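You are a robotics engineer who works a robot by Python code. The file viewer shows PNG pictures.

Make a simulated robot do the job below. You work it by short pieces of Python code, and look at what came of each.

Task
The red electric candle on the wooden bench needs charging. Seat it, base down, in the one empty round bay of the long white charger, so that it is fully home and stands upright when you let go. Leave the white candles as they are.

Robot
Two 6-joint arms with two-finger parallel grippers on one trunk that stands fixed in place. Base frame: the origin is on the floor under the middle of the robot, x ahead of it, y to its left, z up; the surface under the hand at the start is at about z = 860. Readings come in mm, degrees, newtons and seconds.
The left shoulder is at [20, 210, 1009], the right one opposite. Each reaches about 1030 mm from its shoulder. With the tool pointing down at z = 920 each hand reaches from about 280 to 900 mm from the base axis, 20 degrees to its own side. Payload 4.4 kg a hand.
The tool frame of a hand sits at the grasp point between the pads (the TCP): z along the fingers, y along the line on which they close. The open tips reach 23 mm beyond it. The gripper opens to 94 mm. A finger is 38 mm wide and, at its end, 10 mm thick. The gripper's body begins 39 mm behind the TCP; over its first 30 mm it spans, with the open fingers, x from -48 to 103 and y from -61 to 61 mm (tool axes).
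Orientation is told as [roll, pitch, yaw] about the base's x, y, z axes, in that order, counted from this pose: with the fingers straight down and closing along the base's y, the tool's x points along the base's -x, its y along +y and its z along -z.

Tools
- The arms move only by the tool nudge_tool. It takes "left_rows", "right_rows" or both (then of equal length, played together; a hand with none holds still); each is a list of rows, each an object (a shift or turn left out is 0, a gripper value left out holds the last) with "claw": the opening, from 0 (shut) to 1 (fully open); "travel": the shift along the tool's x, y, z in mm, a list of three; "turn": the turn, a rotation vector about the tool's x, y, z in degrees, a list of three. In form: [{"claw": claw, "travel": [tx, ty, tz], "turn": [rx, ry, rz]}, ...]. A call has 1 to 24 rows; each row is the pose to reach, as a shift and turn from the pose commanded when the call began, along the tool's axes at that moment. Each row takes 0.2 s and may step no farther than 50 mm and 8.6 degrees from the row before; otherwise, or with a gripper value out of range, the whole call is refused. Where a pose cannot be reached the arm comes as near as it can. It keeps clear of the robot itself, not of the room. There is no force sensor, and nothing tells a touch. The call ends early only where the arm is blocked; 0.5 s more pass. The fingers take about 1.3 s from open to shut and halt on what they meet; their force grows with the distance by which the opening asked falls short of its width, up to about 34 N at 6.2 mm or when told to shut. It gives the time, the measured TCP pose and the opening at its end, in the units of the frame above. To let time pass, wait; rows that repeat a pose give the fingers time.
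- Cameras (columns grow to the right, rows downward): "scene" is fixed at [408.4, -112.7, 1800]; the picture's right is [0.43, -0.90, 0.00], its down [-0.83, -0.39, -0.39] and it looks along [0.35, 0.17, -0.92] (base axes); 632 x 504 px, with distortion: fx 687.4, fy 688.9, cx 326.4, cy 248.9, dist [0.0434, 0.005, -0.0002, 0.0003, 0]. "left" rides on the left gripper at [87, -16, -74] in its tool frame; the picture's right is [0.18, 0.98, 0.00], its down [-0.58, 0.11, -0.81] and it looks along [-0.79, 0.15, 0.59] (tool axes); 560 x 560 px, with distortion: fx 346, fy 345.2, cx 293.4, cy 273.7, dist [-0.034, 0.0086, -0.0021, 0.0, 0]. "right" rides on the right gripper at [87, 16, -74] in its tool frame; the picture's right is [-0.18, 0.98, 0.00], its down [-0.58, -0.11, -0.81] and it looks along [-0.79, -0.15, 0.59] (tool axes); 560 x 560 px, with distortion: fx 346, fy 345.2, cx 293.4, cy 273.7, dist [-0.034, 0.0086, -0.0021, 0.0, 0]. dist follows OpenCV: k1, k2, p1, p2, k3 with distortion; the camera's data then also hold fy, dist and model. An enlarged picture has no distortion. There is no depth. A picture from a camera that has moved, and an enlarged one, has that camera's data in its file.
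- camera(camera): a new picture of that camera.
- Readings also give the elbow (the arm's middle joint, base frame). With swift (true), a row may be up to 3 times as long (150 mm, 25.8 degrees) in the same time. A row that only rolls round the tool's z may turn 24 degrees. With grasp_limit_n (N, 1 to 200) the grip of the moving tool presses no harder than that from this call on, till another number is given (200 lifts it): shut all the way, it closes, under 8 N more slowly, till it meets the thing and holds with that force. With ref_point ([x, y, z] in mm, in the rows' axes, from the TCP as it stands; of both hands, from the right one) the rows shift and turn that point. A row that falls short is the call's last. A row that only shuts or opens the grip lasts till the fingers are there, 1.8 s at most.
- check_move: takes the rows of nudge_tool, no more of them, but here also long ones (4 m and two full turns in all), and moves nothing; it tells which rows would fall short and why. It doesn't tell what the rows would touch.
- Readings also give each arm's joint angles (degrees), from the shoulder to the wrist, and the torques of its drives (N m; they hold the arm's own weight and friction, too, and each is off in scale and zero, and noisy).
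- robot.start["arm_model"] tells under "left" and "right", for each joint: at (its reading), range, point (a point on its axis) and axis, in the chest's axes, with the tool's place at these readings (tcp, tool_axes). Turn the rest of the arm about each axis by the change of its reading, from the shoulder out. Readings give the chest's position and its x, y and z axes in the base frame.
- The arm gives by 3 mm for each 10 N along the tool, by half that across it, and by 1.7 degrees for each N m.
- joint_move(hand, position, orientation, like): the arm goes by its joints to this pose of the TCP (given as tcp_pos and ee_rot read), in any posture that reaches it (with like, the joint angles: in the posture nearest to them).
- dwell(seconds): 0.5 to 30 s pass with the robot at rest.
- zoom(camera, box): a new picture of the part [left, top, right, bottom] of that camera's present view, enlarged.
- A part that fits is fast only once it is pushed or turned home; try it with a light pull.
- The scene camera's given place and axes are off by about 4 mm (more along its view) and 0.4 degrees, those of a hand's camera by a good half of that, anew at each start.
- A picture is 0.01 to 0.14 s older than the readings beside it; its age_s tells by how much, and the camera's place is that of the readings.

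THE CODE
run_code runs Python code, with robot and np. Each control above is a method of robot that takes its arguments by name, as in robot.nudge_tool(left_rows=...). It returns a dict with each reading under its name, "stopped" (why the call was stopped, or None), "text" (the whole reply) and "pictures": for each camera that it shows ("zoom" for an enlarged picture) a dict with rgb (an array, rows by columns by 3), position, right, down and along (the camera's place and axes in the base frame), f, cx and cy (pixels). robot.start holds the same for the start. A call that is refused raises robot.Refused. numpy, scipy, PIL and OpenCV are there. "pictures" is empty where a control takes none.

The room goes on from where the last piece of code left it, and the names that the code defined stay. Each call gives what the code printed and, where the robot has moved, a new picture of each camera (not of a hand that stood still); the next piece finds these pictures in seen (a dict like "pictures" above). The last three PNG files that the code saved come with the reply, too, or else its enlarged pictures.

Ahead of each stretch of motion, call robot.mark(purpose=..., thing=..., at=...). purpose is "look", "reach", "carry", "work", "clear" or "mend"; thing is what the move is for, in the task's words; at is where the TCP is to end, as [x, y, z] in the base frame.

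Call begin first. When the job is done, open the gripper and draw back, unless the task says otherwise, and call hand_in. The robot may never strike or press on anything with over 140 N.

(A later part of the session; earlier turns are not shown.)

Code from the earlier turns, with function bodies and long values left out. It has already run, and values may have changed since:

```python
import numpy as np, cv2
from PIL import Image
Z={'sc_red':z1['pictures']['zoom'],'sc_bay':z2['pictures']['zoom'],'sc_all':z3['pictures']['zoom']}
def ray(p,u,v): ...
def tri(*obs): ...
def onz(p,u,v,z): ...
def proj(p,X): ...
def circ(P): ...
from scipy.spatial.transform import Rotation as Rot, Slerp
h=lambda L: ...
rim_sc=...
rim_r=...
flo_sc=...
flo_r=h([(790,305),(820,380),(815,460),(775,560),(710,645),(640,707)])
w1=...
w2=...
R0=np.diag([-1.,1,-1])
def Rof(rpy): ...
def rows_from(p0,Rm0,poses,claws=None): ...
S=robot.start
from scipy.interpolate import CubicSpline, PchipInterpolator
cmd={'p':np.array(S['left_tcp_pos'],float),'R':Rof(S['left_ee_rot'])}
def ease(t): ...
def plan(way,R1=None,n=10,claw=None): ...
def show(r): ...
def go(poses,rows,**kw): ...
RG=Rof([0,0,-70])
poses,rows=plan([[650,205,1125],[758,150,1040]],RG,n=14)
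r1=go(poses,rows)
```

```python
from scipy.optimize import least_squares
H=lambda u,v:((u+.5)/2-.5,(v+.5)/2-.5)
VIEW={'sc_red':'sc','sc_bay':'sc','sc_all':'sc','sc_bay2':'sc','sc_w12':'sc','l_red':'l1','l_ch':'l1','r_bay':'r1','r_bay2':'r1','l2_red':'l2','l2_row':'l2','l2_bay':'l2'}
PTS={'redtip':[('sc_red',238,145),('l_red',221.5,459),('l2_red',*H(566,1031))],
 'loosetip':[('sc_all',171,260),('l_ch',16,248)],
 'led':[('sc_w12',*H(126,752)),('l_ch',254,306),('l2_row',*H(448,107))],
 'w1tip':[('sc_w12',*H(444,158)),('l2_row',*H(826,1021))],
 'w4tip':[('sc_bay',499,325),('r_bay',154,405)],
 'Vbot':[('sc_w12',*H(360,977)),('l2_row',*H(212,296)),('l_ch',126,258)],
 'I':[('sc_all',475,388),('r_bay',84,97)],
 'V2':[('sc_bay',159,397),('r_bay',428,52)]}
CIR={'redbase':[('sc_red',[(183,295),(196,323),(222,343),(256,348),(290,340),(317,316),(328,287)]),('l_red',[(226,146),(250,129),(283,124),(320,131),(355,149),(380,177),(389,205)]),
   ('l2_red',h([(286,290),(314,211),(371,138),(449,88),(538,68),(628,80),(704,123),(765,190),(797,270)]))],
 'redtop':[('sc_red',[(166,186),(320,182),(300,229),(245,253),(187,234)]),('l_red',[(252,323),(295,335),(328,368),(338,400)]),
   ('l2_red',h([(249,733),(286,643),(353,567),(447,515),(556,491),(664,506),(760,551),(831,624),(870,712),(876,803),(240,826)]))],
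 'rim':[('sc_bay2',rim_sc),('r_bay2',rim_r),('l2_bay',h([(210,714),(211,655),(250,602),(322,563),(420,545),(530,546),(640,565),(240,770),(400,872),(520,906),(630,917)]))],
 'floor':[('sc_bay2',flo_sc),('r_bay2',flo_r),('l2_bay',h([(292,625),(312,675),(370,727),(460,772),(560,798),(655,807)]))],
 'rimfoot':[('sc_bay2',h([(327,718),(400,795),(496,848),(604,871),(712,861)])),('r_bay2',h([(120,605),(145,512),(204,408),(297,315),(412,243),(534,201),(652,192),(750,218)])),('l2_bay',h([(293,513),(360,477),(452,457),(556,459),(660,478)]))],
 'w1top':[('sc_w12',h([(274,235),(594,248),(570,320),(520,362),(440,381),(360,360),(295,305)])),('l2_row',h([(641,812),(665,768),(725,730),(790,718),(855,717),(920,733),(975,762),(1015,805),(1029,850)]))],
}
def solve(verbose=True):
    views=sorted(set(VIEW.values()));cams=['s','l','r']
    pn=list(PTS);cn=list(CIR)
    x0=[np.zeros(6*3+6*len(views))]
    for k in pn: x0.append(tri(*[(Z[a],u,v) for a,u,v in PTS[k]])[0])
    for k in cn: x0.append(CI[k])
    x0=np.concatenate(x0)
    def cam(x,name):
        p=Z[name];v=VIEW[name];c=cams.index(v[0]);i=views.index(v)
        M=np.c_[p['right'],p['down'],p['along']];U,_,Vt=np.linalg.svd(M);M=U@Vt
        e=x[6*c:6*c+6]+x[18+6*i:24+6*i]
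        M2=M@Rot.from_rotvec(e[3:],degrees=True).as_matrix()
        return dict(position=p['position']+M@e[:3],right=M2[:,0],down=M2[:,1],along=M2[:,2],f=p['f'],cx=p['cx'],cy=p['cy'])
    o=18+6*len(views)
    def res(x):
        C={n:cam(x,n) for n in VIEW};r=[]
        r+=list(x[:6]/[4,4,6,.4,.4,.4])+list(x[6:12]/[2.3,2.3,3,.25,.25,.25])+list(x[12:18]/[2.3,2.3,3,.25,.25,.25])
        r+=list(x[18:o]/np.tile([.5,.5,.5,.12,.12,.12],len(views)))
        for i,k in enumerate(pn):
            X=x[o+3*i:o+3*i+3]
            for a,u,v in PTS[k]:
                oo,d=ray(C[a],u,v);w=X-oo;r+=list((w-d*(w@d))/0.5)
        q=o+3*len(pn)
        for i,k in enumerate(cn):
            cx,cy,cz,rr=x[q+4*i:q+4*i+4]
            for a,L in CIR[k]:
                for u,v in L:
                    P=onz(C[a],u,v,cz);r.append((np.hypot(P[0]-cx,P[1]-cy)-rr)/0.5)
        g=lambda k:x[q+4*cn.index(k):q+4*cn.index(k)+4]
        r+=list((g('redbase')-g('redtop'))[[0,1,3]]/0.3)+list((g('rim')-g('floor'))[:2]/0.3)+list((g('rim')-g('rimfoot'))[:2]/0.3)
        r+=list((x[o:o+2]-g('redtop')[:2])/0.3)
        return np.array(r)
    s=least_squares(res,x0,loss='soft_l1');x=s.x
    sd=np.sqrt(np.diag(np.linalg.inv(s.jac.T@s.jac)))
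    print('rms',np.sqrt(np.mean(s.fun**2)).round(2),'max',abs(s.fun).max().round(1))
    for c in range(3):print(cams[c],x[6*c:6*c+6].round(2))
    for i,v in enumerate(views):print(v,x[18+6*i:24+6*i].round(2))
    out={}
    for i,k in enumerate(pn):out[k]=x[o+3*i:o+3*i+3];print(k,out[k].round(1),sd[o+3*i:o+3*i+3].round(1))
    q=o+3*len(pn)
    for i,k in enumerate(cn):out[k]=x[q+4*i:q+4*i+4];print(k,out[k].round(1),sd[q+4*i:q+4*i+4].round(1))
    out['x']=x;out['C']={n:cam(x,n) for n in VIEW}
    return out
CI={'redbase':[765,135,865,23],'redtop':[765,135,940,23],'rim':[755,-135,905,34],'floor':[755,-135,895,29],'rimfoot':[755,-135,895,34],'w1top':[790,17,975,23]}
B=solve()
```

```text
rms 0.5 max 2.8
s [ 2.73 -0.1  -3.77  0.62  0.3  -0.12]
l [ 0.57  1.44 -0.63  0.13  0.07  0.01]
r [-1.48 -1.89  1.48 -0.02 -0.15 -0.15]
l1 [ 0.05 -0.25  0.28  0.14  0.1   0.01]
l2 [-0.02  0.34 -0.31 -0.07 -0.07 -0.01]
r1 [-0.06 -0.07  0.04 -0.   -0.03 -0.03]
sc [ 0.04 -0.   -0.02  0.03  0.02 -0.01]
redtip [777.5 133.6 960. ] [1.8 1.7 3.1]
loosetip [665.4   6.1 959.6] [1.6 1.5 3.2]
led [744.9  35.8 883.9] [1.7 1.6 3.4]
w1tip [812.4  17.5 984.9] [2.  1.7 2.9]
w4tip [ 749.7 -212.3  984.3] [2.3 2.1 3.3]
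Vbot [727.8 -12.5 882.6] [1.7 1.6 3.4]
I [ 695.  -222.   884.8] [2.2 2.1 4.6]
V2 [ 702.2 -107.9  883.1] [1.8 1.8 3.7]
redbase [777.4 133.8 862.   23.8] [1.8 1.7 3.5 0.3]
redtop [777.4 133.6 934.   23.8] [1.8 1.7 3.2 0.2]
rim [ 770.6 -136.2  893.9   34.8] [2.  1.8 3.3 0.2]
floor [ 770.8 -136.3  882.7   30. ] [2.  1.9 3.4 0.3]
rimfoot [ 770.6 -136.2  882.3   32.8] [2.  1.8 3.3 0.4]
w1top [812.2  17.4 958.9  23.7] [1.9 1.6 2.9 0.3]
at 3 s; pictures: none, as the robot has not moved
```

```python
for yaw,tilt in ((-70,0),(-70,-5),(-60,-5),(-60,-8)):
    Rt=Rof([0,tilt,yaw])
    zs=[955,970,985,1000,1020,1040,1060]
    poses=[([771,-136,z],Rt) for z in zs]
    r=robot.check_move(left_rows=rows_from(cmd['p'],cmd['R'],poses))
    print(yaw,tilt,Rt[:,2].round(3),r['text'])
```

```text
-70 0 [ 0.  0. -1.] left hand would fall short: row 6, 7 (row 6: the arm is stretched; short by 18.0 mm and 0.0 degrees; no clear posture reaches the last pose from here; it does with the tool turned by [10.0, -28.0, 0.0] degrees about the base axes)
-70 -5 [ 0.03  -0.082 -0.996] every row is in reach
-60 -5 [ 0.044 -0.075 -0.996] every row is in reach
-60 -8 [ 0.07  -0.121 -0.99 ] every row is in reach
at 3 s; pictures: scene
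```

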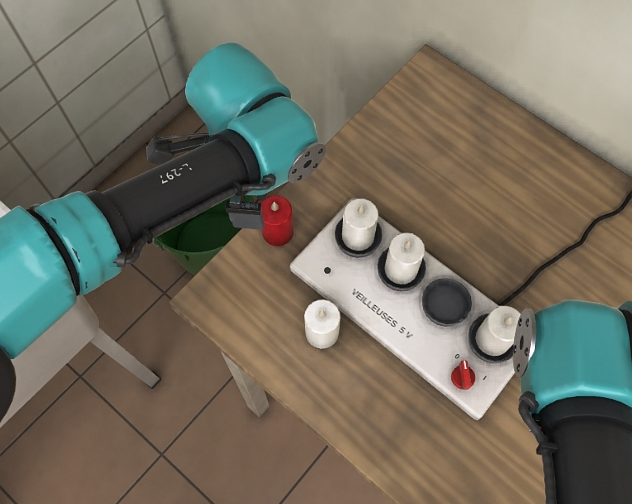

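```python
cmd['p']=0.4*cmd['p']+0.6*np.array(r1['left_tcp_pos'])
RG=Rof([0,-5,-65])
G=np.array([777.5,133.7,932.0])
poses,rows=plan([[775,136,990],G],RG,n=9,claw=(1.0,0.76))
print(robot.check_move(left_rows=rows)['text'])
robot.mark(purpose='reach',thing='red electric candle',at=[float(v) for v in G])
r2=go(poses,rows)
Z['l3_red']=robot.zoom(camera='left',box=[130,40,450,360])['pictures']['zoom']
```

```text
every row is in reach
{'stopped': None, 't': 5.6, 'left_tcp_pos': [777.0, 133.7, 932.4], 'left_ee_rot': [-0.1, -4.8, -64.9], 'left_grip_width': 71.3, 'left_joint angles': [-12.2, 56.1, 0.0, 67.9, -18.4, 58.8, -43.2], 'left_joint torques': [-11.97, -37.99, -0.65, -11.18, -1.06, -0.07, 0.11], 'left_elbow': [421.0, 203.8, 1254.0]}
at 6 s; pictures: scene, left, 031_zoom.png
```

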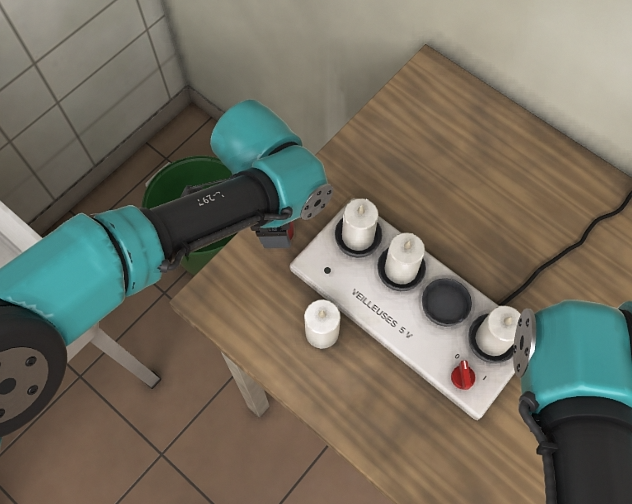

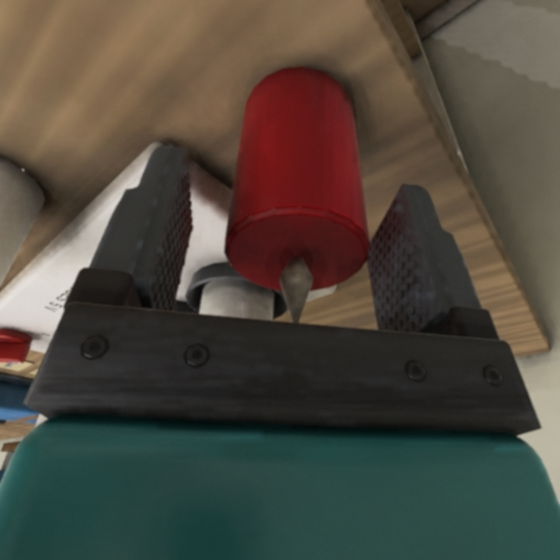

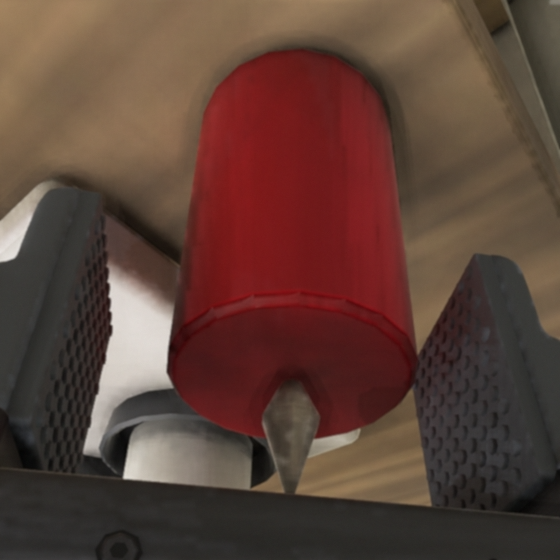

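```python
VIEW['l3_red']='l3'
PTS['redtip'].append(('l3_red',290,495))
CIR['redbase'].append(('l3_red',[(204,114),(215,89),(238,65),(268,52),(301,48),(334,56),(362,73),(382,97)]))
CIR['redtop'].append(('l3_red',[(170,346),(184,324),(212,305),(253,294),(301,290),(346,297),(384,314),(408,337),(416,362)]))
B=solve()
Rm=Rof(r2['left_ee_rot']);p=np.array(r2['left_tcp_pos'])
print('axis at TCP height in tool',Rm.T@(np.r_[B['redtop'][:2],p[2]]-p))
C=B['C']['l3_red']
im=cv2.resize(Z['l3_red']['rgb'],None,fx=2,fy=2,interpolation=cv2.INTER_CUBIC).copy()
for sy in (-1,1):
    Q=np.array([[19,35.7*sy,23],[-19,35.7*sy,23],[-19,35.7*sy,-20],[19,35.7*sy,-20]])
    uv=proj(C,p+Q@Rm.T)*2
    cv2.polylines(im,[uv.astype(np.int32)],True,(0,255,0),1)
Image.fromarray(im).save('chk.png')
```

```text
rms 0.53 max 3.7
s [ 3.04  0.19 -4.44  0.65  0.33 -0.14]
l [-0.16  1.19 -1.36  0.07  0.05  0.02]
r [-2.08 -1.04  1.   -0.05 -0.14 -0.13]
l1 [ 0.02 -0.16  0.33  0.07  0.08 -0.02]
l2 [ 0.11  1.84  0.   -0.12 -0.05  0.02]
l3 [-0.14 -0.34 -0.39  0.05 -0.01  0.01]
r1 [-0.07 -0.04  0.03 -0.01 -0.03 -0.03]
sc [ 0.04  0.   -0.02  0.03  0.02 -0.01]
redtip [777.6 132.6 960.8] [1.6 1.6 2.6]
loosetip [665.5   5.2 960.7] [1.4 1.4 2.8]
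led [744.9  34.9 885.4] [1.5 1.5 2.8]
w1tip [812.2  16.5 986.5] [1.7 1.6 2.5]
w4tip [ 749.6 -212.9  985.9] [2.1 2.  2.9]
Vbot [727.7 -13.4 884.1] [1.5 1.5 2.8]
I [ 694.9 -222.6  886.9] [2.  2.  4.2]
V2 [ 702.1 -108.7  885. ] [1.6 1.7 3.2]
redbase [777.4 132.8 863.5  23.8] [1.6 1.6 2.8 0.2]
redtop [777.5 132.6 935.4  23.8] [1.6 1.6 2.6 0.2]
rim [ 770.5 -137.   895.8   34.8] [1.7 1.8 2.7 0.2]
floor [ 770.6 -137.1  884.7   30. ] [1.7 1.8 2.8 0.3]
rimfoot [ 770.4 -137.   884.1   32.7] [1.7 1.8 2.8 0.4]
w1top [812.1  16.5 960.5  23.7] [1.7 1.6 2.5 0.3]
axis at TCP height in tool [-1.18150719 -0.03777424  0.09928001]
at 6 s; pictures: chk.png
```

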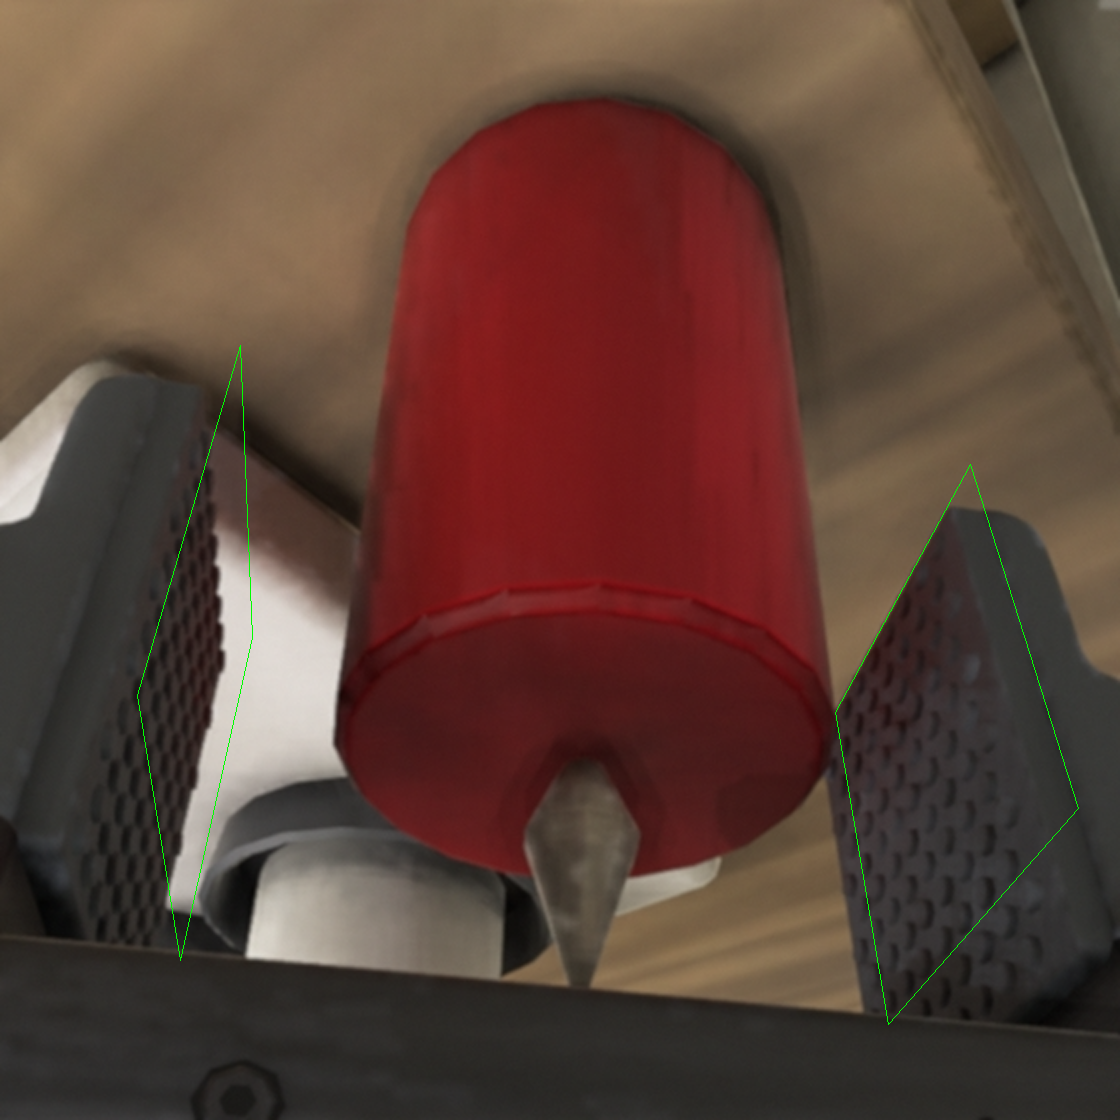

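```python
pg=cmd['p']+cmd['R']@np.array([-0.5,1.5,0])
poses=[(pg,RG)]*2
rows=rows_from(cmd['p'],cmd['R'],poses,[0.7,0.0])
robot.mark(purpose='reach',thing='red electric candle',at=[float(v) for v in pg])
r3=go(poses,rows,grasp_limit_n=22)
Z['l4_red']=robot.zoom(camera='left',box=[130,40,450,360])['pictures']['zoom']
```

```text
{'stopped': None, 't': 6.9, 'left_tcp_pos': [779.7, 133.5, 933.1], 'left_ee_rot': [0.0, -4.9, -65.0], 'left_grip_width': 47.3, 'left_joint angles': [-12.2, 56.3, 0.0, 67.3, -18.4, 59.1, -43.3], 'left_joint torques': [-11.88, -38.25, -0.28, -10.86, -1.11, -0.16, 0.16], 'left_elbow': [420.4, 206.1, 1249.4]}
at 7 s; pictures: scene, left, 034_zoom.png
```

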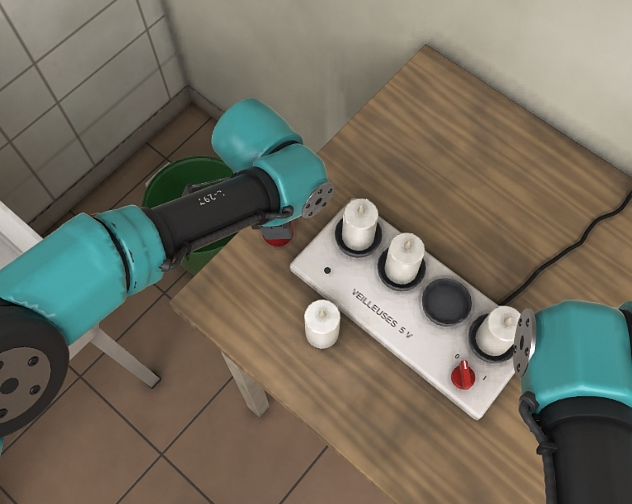

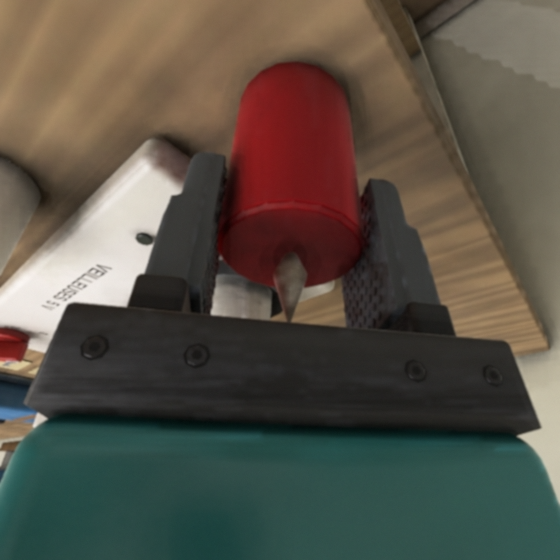

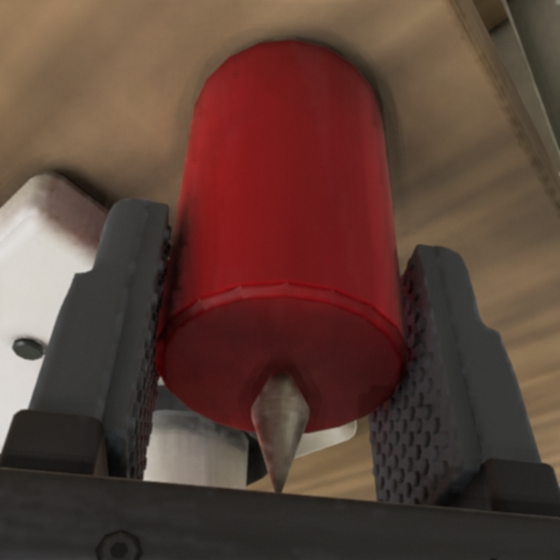

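```python
hov=[772.0,-135.8,979.0]
poses,rows=plan([[778,131,985],[757,65,1048],[738,-45,1056],[757,-124,1035],[771,-135.5,1000],hov],RG,n=22)
W={'w1':(812,16.5,961),'w2':(791,-60,961),'w4':(749.6,-213,961),'loose':(665.5,5,936)}
for p,_ in poses:
    print(p.round(0),'base',round(p[2]-70),{k:round(np.hypot(p[0]-v[0],p[1]-v[1])-47.6) for k,v in W.items()})
t=robot.check_move(left_rows=rows)['text'];print(t)
if 'every row' in t:
    robot.mark(purpose='carry',thing='red electric candle',at=hov)
    r4=go(poses,rows)
    Z['l5']=robot.zoom(camera='left',box=[170,0,420,250])['pictures']['zoom']
```

```text
[779. 134. 934.] base 864 {'w1': 74, 'w2': 147, 'w4': 301, 'loose': 124}
[779. 134. 941.] base 871 {'w1': 74, 'w2': 147, 'w4': 300, 'loose': 124}
[779. 133. 952.] base 882 {'w1': 74, 'w2': 146, 'w4': 300, 'loose': 124}
[779. 133. 966.] base 896 {'w1': 73, 'w2': 146, 'w4': 299, 'loose': 123}
[778. 131. 982.] base 912 {'w1': 72, 'w2': 144, 'w4': 298, 'loose': 122}
[776. 126. 999.] base 929 {'w1': 68, 'w2': 139, 'w4': 293, 'loose': 117}
[ 771.  112. 1019.] base 949 {'w1': 56, 'w2': 126, 'w4': 278, 'loose': 103}
[ 764.   91. 1037.] base 967 {'w1': 41, 'w2': 105, 'w4': 256, 'loose': 83}
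[ 757.   67. 1048.] base 978 {'w1': 27, 'w2': 83, 'w4': 232, 'loose': 63}
[ 751.   42. 1051.] base 981 {'w1': 18, 'w2': 62, 'w4': 207, 'loose': 46}
[ 745.   13. 1054.] base 984 {'w1': 19, 'w2': 39, 'w4': 179, 'loose': 32}
[ 740.  -17. 1055.] base 985 {'w1': 32, 'w2': 19, 'w4': 149, 'loose': 30}
[ 738.  -45. 1056.] base 986 {'w1': 48, 'w2': 8, 'w4': 121, 'loose': 40}
[ 741.  -73. 1053.] base 983 {'w1': 67, 'w2': 4, 'w4': 92, 'loose': 61}
[ 747. -100. 1047.] base 977 {'w1': 86, 'w2': 12, 'w4': 65, 'loose': 86}
[ 754. -119. 1039.] base 969 {'w1': 100, 'w2': 22, 'w4': 46, 'loose': 105}
[ 761. -129. 1028.] base 958 {'w1': 106, 'w2': 27, 'w4': 38, 'loose': 117}
[ 769. -134. 1011.] base 941 {'w1': 109, 'w2': 30, 'w4': 34, 'loose': 126}
[ 771. -136.  997.] base 927 {'w1': 110, 'w2': 31, 'w4': 33, 'loose': 128}
[ 772. -136.  987.] base 917 {'w1': 110, 'w2': 31, 'w4': 33, 'loose': 129}
[ 772. -136.  981.] base 911 {'w1': 110, 'w2': 31, 'w4': 33, 'loose': 129}
[ 772. -136.  979.] base 909 {'w1': 110, 'w2': 31, 'w4': 33, 'loose': 129}
every row is in reach
{'stopped': None, 't': 11.5, 'left_tcp_pos': [771.1, -137.3, 979.1], 'left_ee_rot': [-0.2, -5.1, -64.9], 'left_grip_width': 0.2, 'left_joint angles': [-30.7, 72.6, 0.0, 38.3, -14.8, 75.8, -30.1], 'left_joint torques': [-11.65, -41.86, -0.34, -11.48, -1.24, -0.16, 0.19], 'left_elbow': [414.5, 22.2, 1182.2]}
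at 12 s; pictures: scene, left, 038_zoom.png
```

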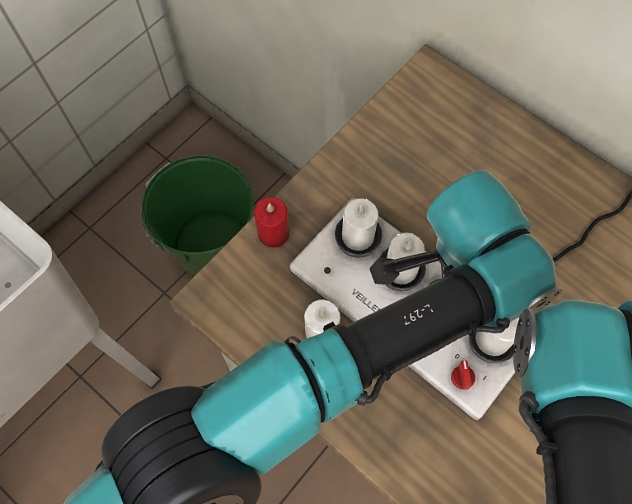

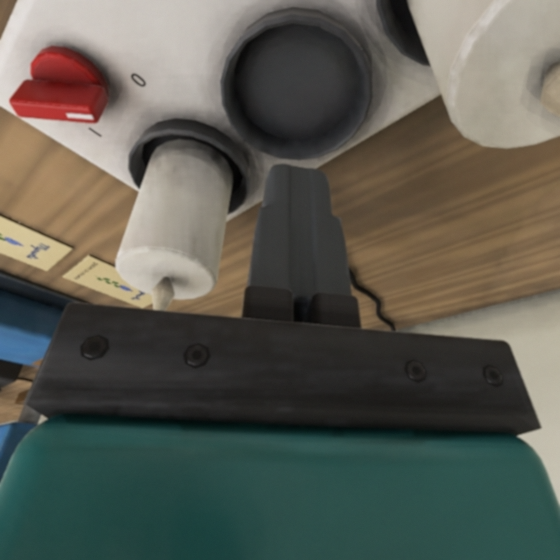

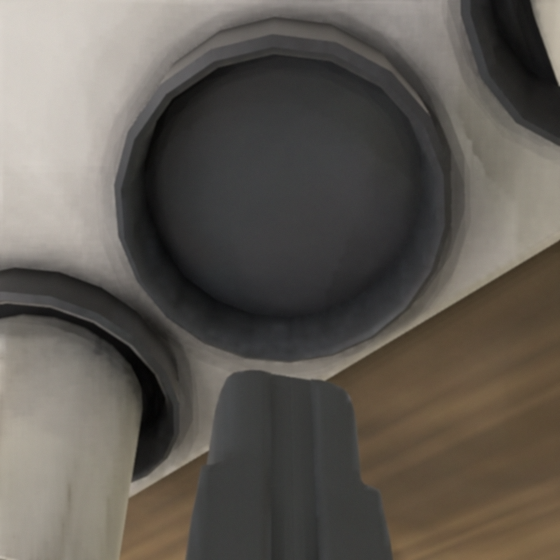

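```python
Z['sc_red2']=robot.zoom(camera='scene',box=[236,170,346,280])['pictures']['zoom']
Z['sc_all2']=robot.zoom(camera='scene',box=[260,170,540,440])['pictures']['zoom']
a=np.hstack([Z['sc_red']['rgb'][60:400,120:400],Z['sc_red2']['rgb'][60:400,120:400]])
Image.fromarray(a).resize((a.shape[1]*2,a.shape[0]*2),Image.LANCZOS).save('cmp.png')
Image.fromarray(Z['sc_red2']['rgb']).resize((1264,1008),Image.LANCZOS).save('sc_red2.png')
im=(Z['l4_red']['rgb'].astype(np.float32)/255)**0.65
Image.fromarray((im*255).astype(np.uint8)).resize((1120,1120),Image.LANCZOS).save('l4.png')
print(r3['text']);print(r4['text'])
```

```text
t: 6.9
left_tcp_pos: [779.7, 133.5, 933.1]
left_ee_rot: [0.0, -4.9, -65.0]
left_grip_width: 47.3
left_joint angles: [-12.2, 56.3, 0.0, 67.3, -18.4, 59.1, -43.3]
left_joint torques: [-11.88, -38.25, -0.28, -10.86, -1.11, -0.16, 0.16]
left_elbow: [420.4, 206.1, 1249.4]
right_tcp_pos: [625.8, -289.3, 1145.5]
right_ee_rot: [0.0, 0.0, 0.1]
right_grip_width: 94.0
right_joint angles: [-9.3, 25.3, 0.0, 87.7, -20.9, 71.6, 16.8]
right_joint torques: [-9.92, -26.4, -1.85, -11.5, -1.32, -0.03, -0.21]
right_elbow: [252.0, -313.8, 1404.0]
left joints allow a turn about the tool's z of: [130.0, -210.0]
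chest position: [0.4, -0.9, 1008.7]
chest axes: [[1.0, 0.0, 0.0], [0.0, 1.0, 0.0], [0.0, 0.0, 1.0]]
t: 11.5
left_tcp_pos: [771.1, -137.3, 979.1]
left_ee_rot: [-0.2, -5.1, -64.9]
left_grip_width: 0.2
left_joint angles: [-30.7, 72.6, 0.0, 38.3, -14.8, 75.8, -30.1]
left_joint torques: [-11.65, -41.86, -0.34, -11.48, -1.24, -0.16, 0.19]
left_elbow: [414.5, 22.2, 1182.2]
right_tcp_pos: [625.8, -289.2, 1145.5]
right_ee_rot: [0.0, 0.0, 0.1]
right_grip_width: 94.0
right_joint angles: [-9.3, 25.3, 0.0, 87.7, -20.9, 71.6, 16.8]
right_joint torques: [-9.81, -26.38, -1.9, -11.62, -1.36, -0.03, -0.18]
right_elbow: [252.0, -313.8, 1404.0]
left joints allow a turn about the tool's z of: [140.0, -200.0]
chest position: [0.4, -0.9, 1008.7]
chest axes: [[1.0, 0.0, 0.0], [0.0, 1.0, 0.0], [0.0, 0.0, 1.0]]
at 12 s; pictures: cmp.png, sc_red2.png, l4.png
```

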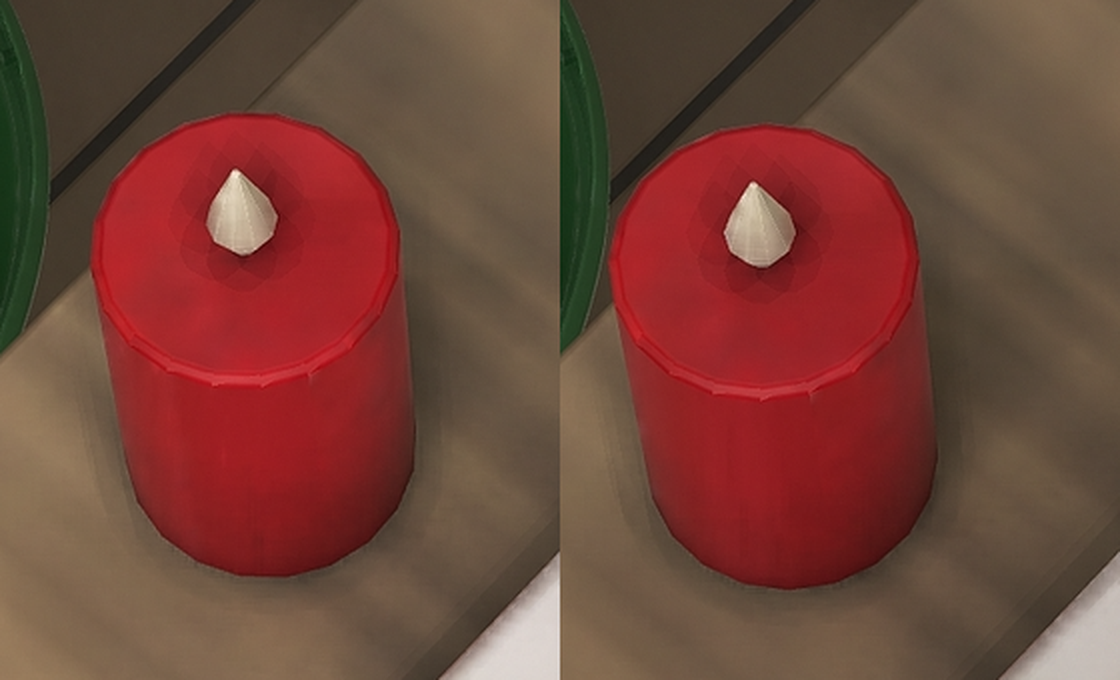

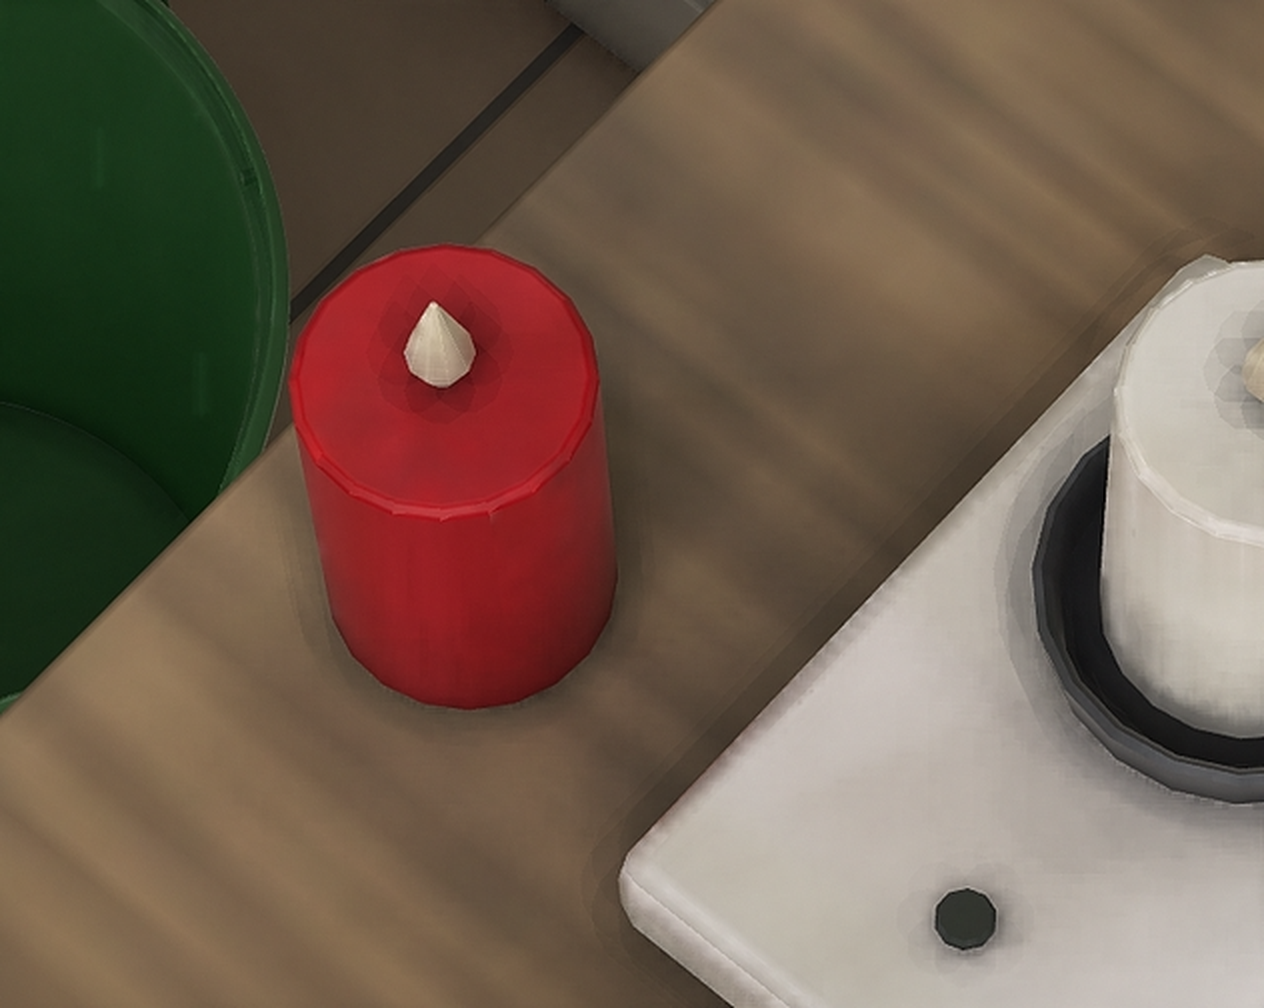

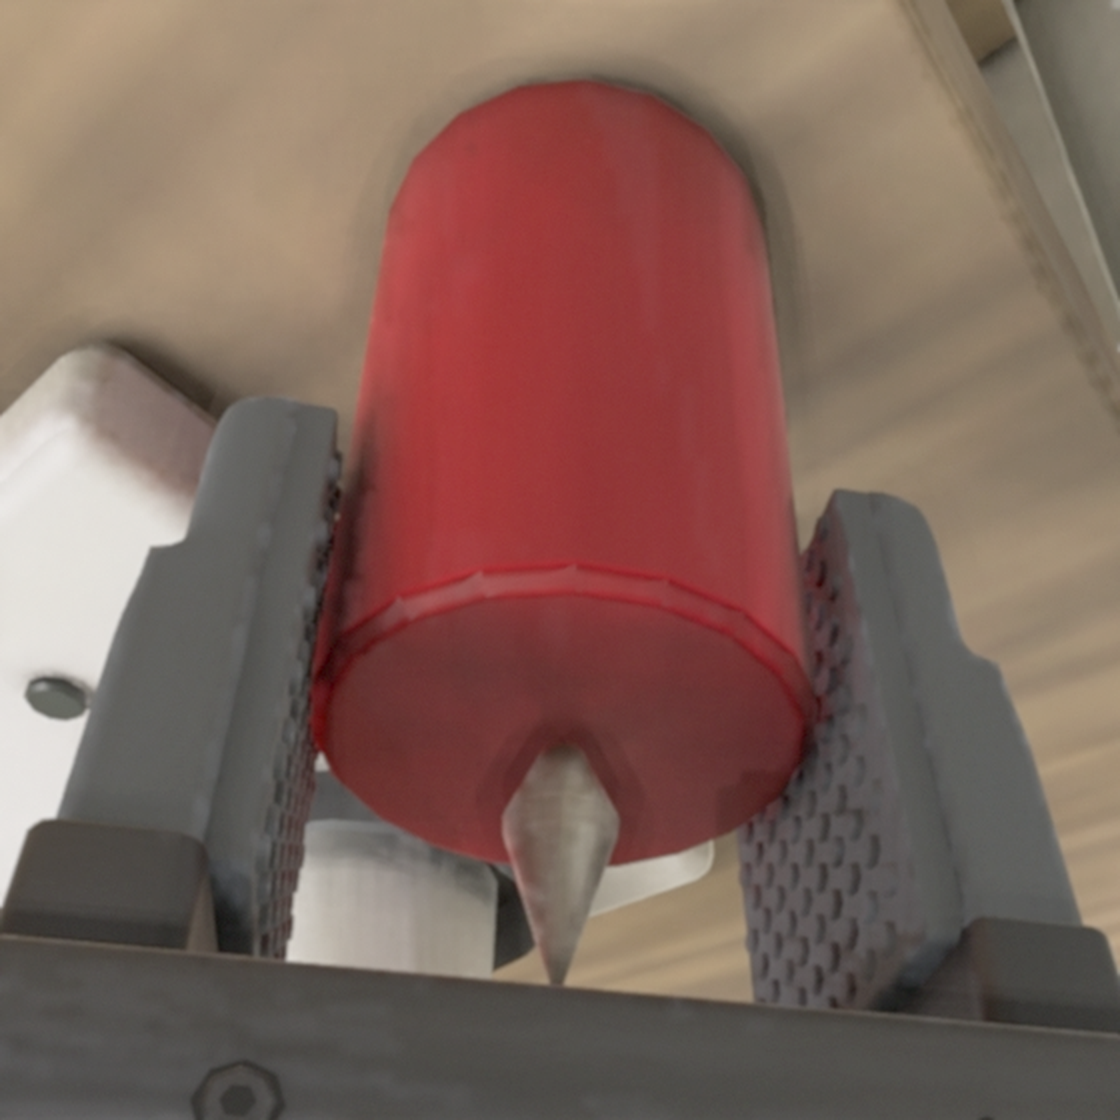

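```python
# fingertip corners in the tool frame (nominal camera mount)
def totool(p,r):
    Rm=Rof(r['left_ee_rot']);t=np.array(r['left_tcp_pos']);q=dict(p)
    q['position']=Rm.T@(p['position']-t)
    for k in('right','down','along'):q[k]=Rm.T@p[k]
    return q
T3=totool(Z['l3_red'],r2);T4=totool(Z['l4_red'],r3);T1=totool(Z['l_ch'],S);T5=totool(Z['l5'],r4)
print(T3['position'],T4['position'])
obs=[(T3,*H(203,386),-71.3/2,-1),(T3,*H(951,508),71.3/2,1),(T4,*H(335,408),-47.3/2,-1),(T4,*H(837,490),47.3/2,1),(T1,421,212,-94.2/2,-1)]
def f(x):
    r=[]
    for p,u,v,y,s in obs: r+=list(proj(p,[x[0],x[1]+y+s*x[3],x[2]])[0]-[u,v])
    return r
s=least_squares(f,[19,0,23,0.5]);print('near tip corner x,yoff,z,extra',s.x.round(1),s.fun.round(1))
top=h([(329,660),(398,598),(480,572),(576,563),(668,579),(742,609),(797,652),(817,710),(312,712)])
base=h([(390,211),(413,160),(458,113),(520,86),(586,79),(651,95),(708,132),(748,180)])
for z in (930,935,940): print('top',z,circ([onz(Z['l4_red'],u,v,z) for u,v in top])[:2])
for z in (858,863,868): print('base',z,circ([onz(Z['l4_red'],u,v,z) for u,v in base])[:2])
Cs=B['C']['sc_red']
print('tip before',onz(Cs,238,145,960.8),'now',onz(Cs,*H(433,302),960.8))
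print('base now',circ([onz(Cs,u,v,863.5) for u,v in h([(330,615),(349,656),(383,688),(428,706),(478,709),(527,697),(571,671),(603,634),(617,590)])])[:2])
print('bench edge',onz(Cs,*H(0,717),863.5),onz(Cs,*H(717,0),863.5))
```

```text
[ 84.67708472 -16.53952441 -74.5182894 ] [ 86.73555711 -17.7885236  -73.57758871]
near tip corner x,yoff,z,extra [14.5 -2.1 25.   1.8] [-3.2 -8.7 -1.  -9.5  0.7  4.9  1.9  3.7  1.1  5.8]
top 930 (array([779.4, 129.7]), np.float64(24.9))
top 935 (array([775.4, 135.5]), np.float64(23.1))
top 940 (array([771.5, 141.3]), np.float64(21.3))
base 858 (array([777.9, 131.1]), np.float64(24.6))
base 863 (array([776. , 133.9]), np.float64(23.7))
base 868 (array([774.1, 136.7]), np.float64(22.8))
tip before [777.51651896 132.31209263 960.8       ] now [772.9775419  137.30985725 960.8       ]
base now (array([772.9, 137.9]), np.float64(24.1))
bench edge [717.40837976 195.25919225 863.5       ] [887.67284762 149.38413597 863.5       ]
at 12 s; pictures: none, as the robot has not moved
```

```python
Z['l5b']=robot.zoom(camera='left',box=[205,0,390,185])['pictures']['zoom']
Z['l5c']=robot.zoom(camera='left',box=[60,50,320,320])['pictures']['zoom']
for k in ('l5b','l5c'):
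    im=(Z[k]['rgb'].astype(np.float32)/255)**0.6
    Image.fromarray((im*255).astype(np.uint8)).resize((1120,1120),Image.LANCZOS).save(k+'.png')
    print(Z[k]['position'])
```

```text
[ 717.8  -59.9 1045.5]
[ 717.8  -59.9 1045.5]
at 12 s; pictures: l5b.png, l5c.png
```

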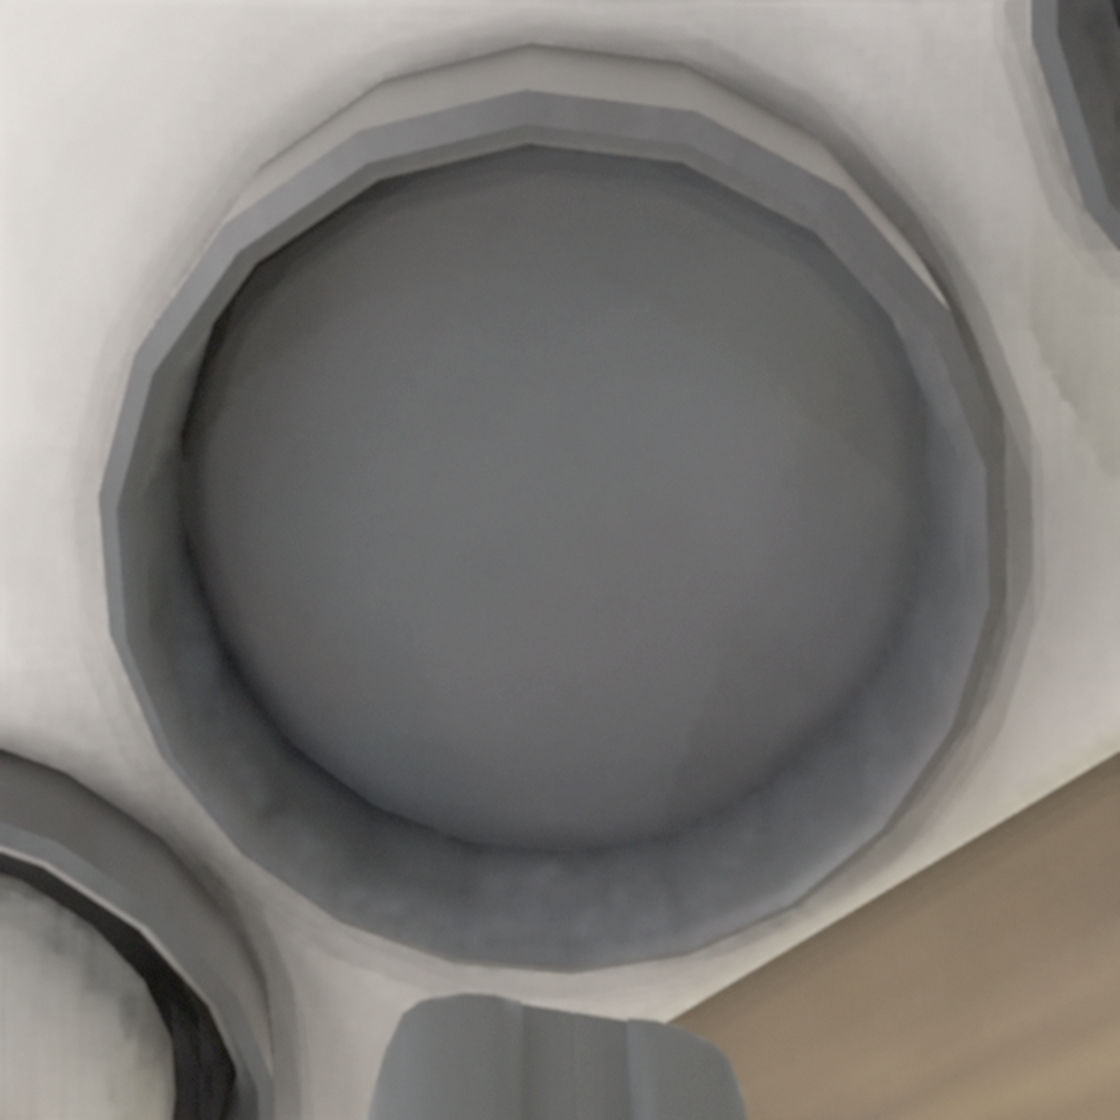

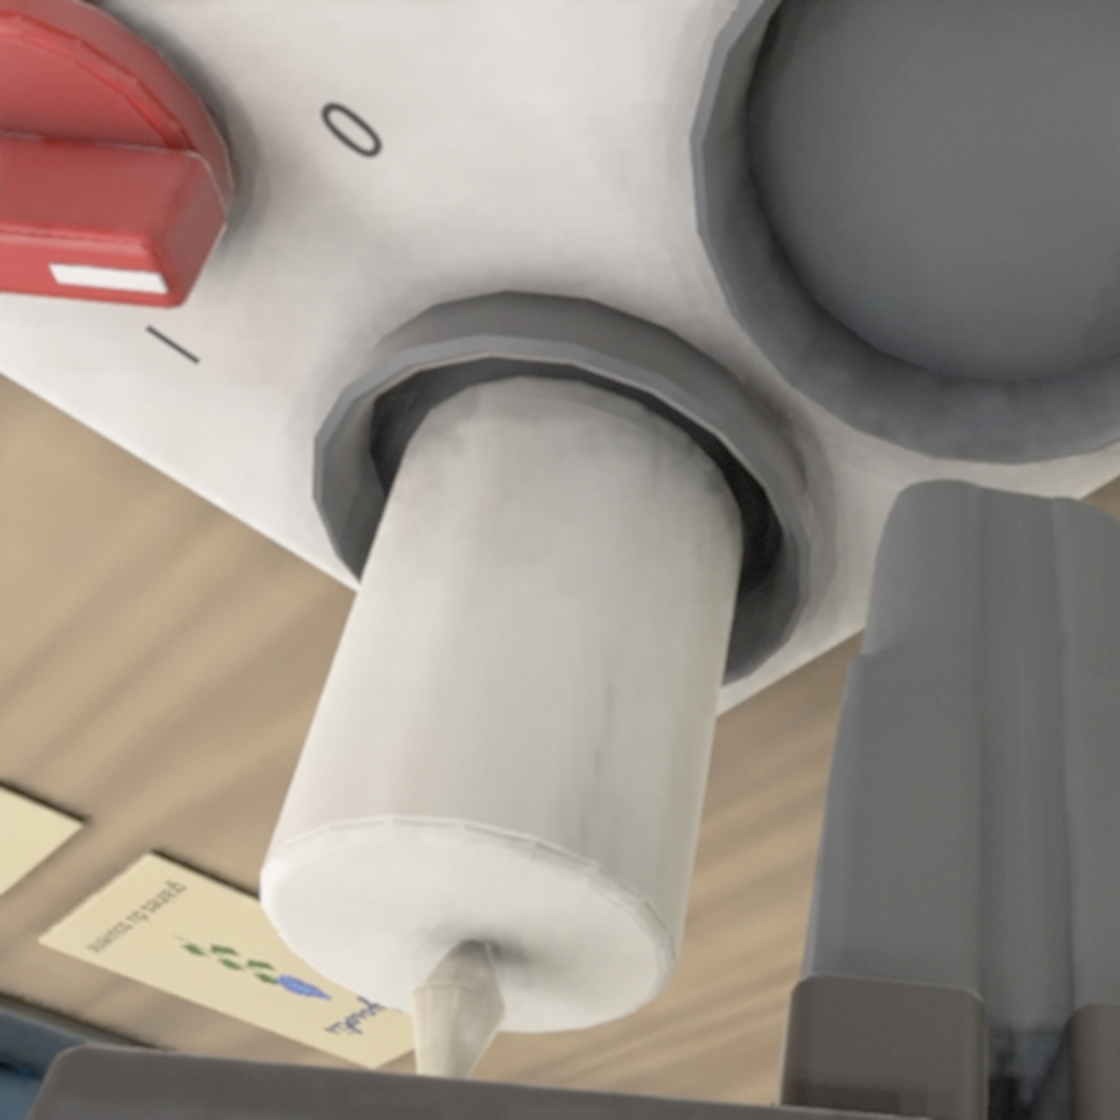

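```python
VIEW['l5b']='l5';VIEW['l5c']='l5'
CIR['rim'].append(('l5b',h([(100,497),(137,351),(228,221),(361,130),(527,90),(697,111),(843,191),(948,309),(1003,455),(1005,603),(967,730),(895,830),(800,905),(692,952),(574,972),(455,960),(342,922),(243,855),(162,758),(111,634)])))
CIR['floor'].append(('l5b',h([(183,440),(190,560),(228,660),(292,745),(380,806),(480,842),(580,850),(690,828),(790,772),(870,685),(915,575),(925,440)])))
CIR['rimfoot'].append(('l5b',h([(262,168),(380,82),(532,43),(686,63),(825,140)])))
PTS['I'].append(('l5c',*H(173,344)))
B=solve()
bay=B['rim'][:2].copy()
print('tip now',onz(B['C']['sc_red'],*H(433,302),B['redtip'][2]))
```

```text
rms 0.5 max 3.6
s [ 3.2   0.17 -3.17  0.65  0.31 -0.23]
l [-0.45  0.91 -1.27  0.06  0.09 -0.06]
r [-1.75 -0.74  0.79 -0.08 -0.12 -0.14]
l1 [ 0.02 -0.18  0.36  0.08  0.09 -0.02]
l2 [ 0.16  1.79 -0.02 -0.15 -0.03  0.02]
l3 [-0.09 -0.23 -0.41  0.04 -0.    0.01]
l5 [-0.11 -0.07  0.02  0.01 -0.02 -0.02]
r1 [-0.07 -0.03  0.02 -0.02 -0.03 -0.03]
sc [ 0.04  0.   -0.02  0.03  0.02 -0.02]
redtip [777.3 132.7 960.8] [1.4 1.5 2.3]
loosetip [665.6   5.3 960.8] [1.4 1.4 2.5]
led [744.8  35.1 885.6] [1.4 1.5 2.4]
w1tip [812.1  16.9 986.6] [1.5 1.5 2.3]
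w4tip [ 750.  -212.4  986.1] [1.9 1.6 2.8]
Vbot [727.8 -13.2 884.3] [1.4 1.5 2.4]
I [ 696.1 -222.1  884.9] [1.4 1.6 2.5]
V2 [ 702.3 -108.4  885.4] [1.5 1.5 2.9]
redbase [777.2 132.8 863.8  23.8] [1.4 1.5 2.4 0.2]
redtop [777.2 132.7 935.5  23.8] [1.4 1.5 2.3 0.2]
rim [ 770.7 -136.5  896.1   34.7] [1.5 1.5 2.3 0.2]
floor [ 770.9 -136.6  885.1   29.9] [1.5 1.5 2.4 0.2]
rimfoot [ 770.7 -136.5  884.5   32.8] [1.5 1.5 2.4 0.3]
w1top [812.   16.8 960.5  23.7] [1.5 1.5 2.3 0.3]
tip now [772.73426707 137.43612307 960.80337032]
at 12 s; pictures: none, as the robot has not moved
```

```python
G2=np.array([774.9,138.5,928.5])
poses,_=plan([[769,-126,1015],[765,-65,1040],[768,65,1042],[774,132,1000],[774.9,138.5,965],G2],RG,n=19)
cl=[float(np.clip((i-3)/8,0,1)*0.78) for i in range(len(poses))]
rows=rows_from(cmd['p'],cmd['R'],poses,cl)
for (p,_),c in zip(poses,cl): print(p.round(0),round(c,2))
t=robot.check_move(left_rows=rows)['text'];print(t)
if 'every row' in t:
    robot.mark(purpose='mend',thing='red electric candle',at=[float(v) for v in G2])
    r5=go(poses,rows,grasp_limit_n=200)
    Z['l6']=robot.zoom(camera='left',box=[130,40,450,360])['pictures']['zoom']
```

```text
[ 772. -136.  982.] 0.0
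[ 771. -135.  991.] 0.0
[ 770. -131. 1004.] 0.0
[ 769. -125. 1017.] 0.0
[ 767. -109. 1028.] 0.1
[ 765.  -82. 1038.] 0.2
[ 765.  -54. 1040.] 0.29
[ 765.  -23. 1041.] 0.39
[ 766.    9. 1042.] 0.49
[ 767.   41. 1042.] 0.58
[ 768.   71. 1042.] 0.68
[ 771.  101. 1030.] 0.78
[ 773.  125. 1011.] 0.78
[774. 135. 992.] 0.78
[775. 138. 969.] 0.78
[775. 138. 952.] 0.78
[775. 138. 939.] 0.78
[775. 138. 931.] 0.78
[775. 138. 929.] 0.78
every row is in reach
{'stopped': None, 't': 15.6, 'left_tcp_pos': [773.2, 136.7, 928.3], 'left_ee_rot': [-0.1, -5.0, -65.0], 'left_grip_width': 73.4, 'left_joint angles': [-11.8, 55.8, 0.0, 69.1, -18.6, 57.6, -43.2], 'left_joint torques': [-11.7, -38.15, -0.04, -11.11, -1.13, -0.11, 0.18], 'left_elbow': [419.3, 209.4, 1251.8]}
at 16 s; pictures: scene, left, 046_zoom.png
```

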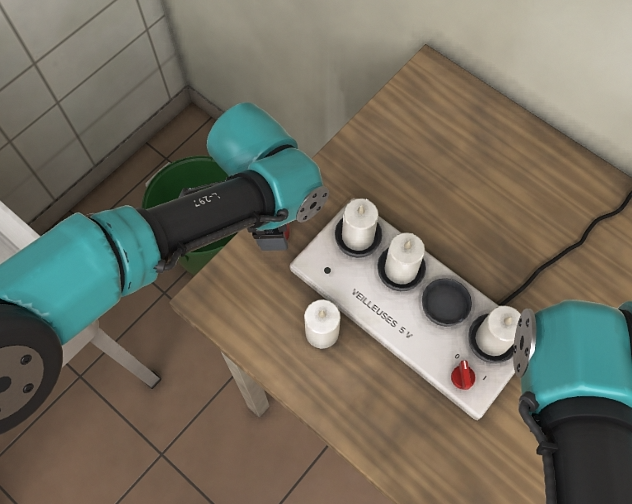

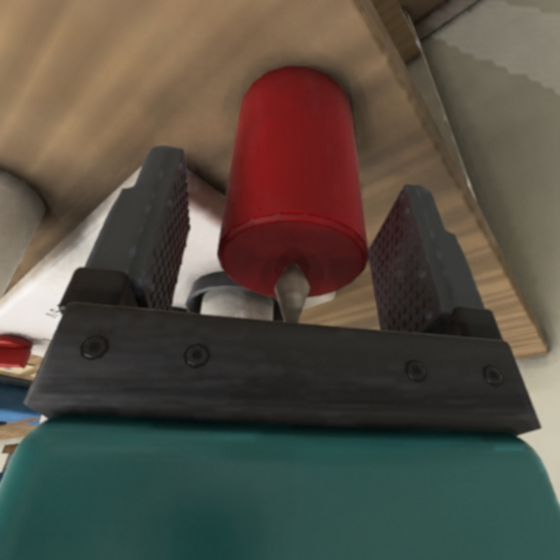

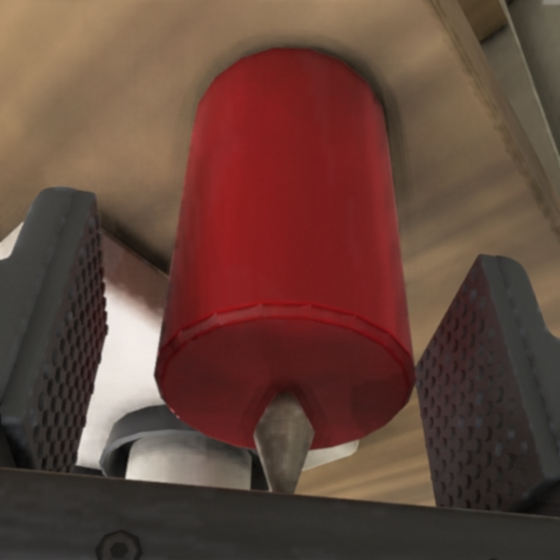

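```python
poses=[(cmd['p'],RG)]*3
rows=rows_from(cmd['p'],cmd['R'],poses,[0.0,0.0,0.0])
robot.mark(purpose='mend',thing='red electric candle',at=[float(v) for v in G2])
r6=go(poses,rows)
Z['l7']=robot.zoom(camera='left',box=[130,40,450,360])['pictures']['zoom']
```

```text
{'stopped': None, 't': 16.7, 'left_tcp_pos': [773.3, 136.7, 928.4], 'left_ee_rot': [-0.1, -5.1, -65.0], 'left_grip_width': 46.4, 'left_joint angles': [-11.8, 55.8, 0.0, 69.1, -18.6, 57.6, -43.2], 'left_joint torques': [-11.79, -37.97, -0.44, -10.81, -1.05, -0.09, 0.14], 'left_elbow': [419.3, 209.4, 1251.8]}
at 17 s; pictures: scene, left, 049_zoom.png
```

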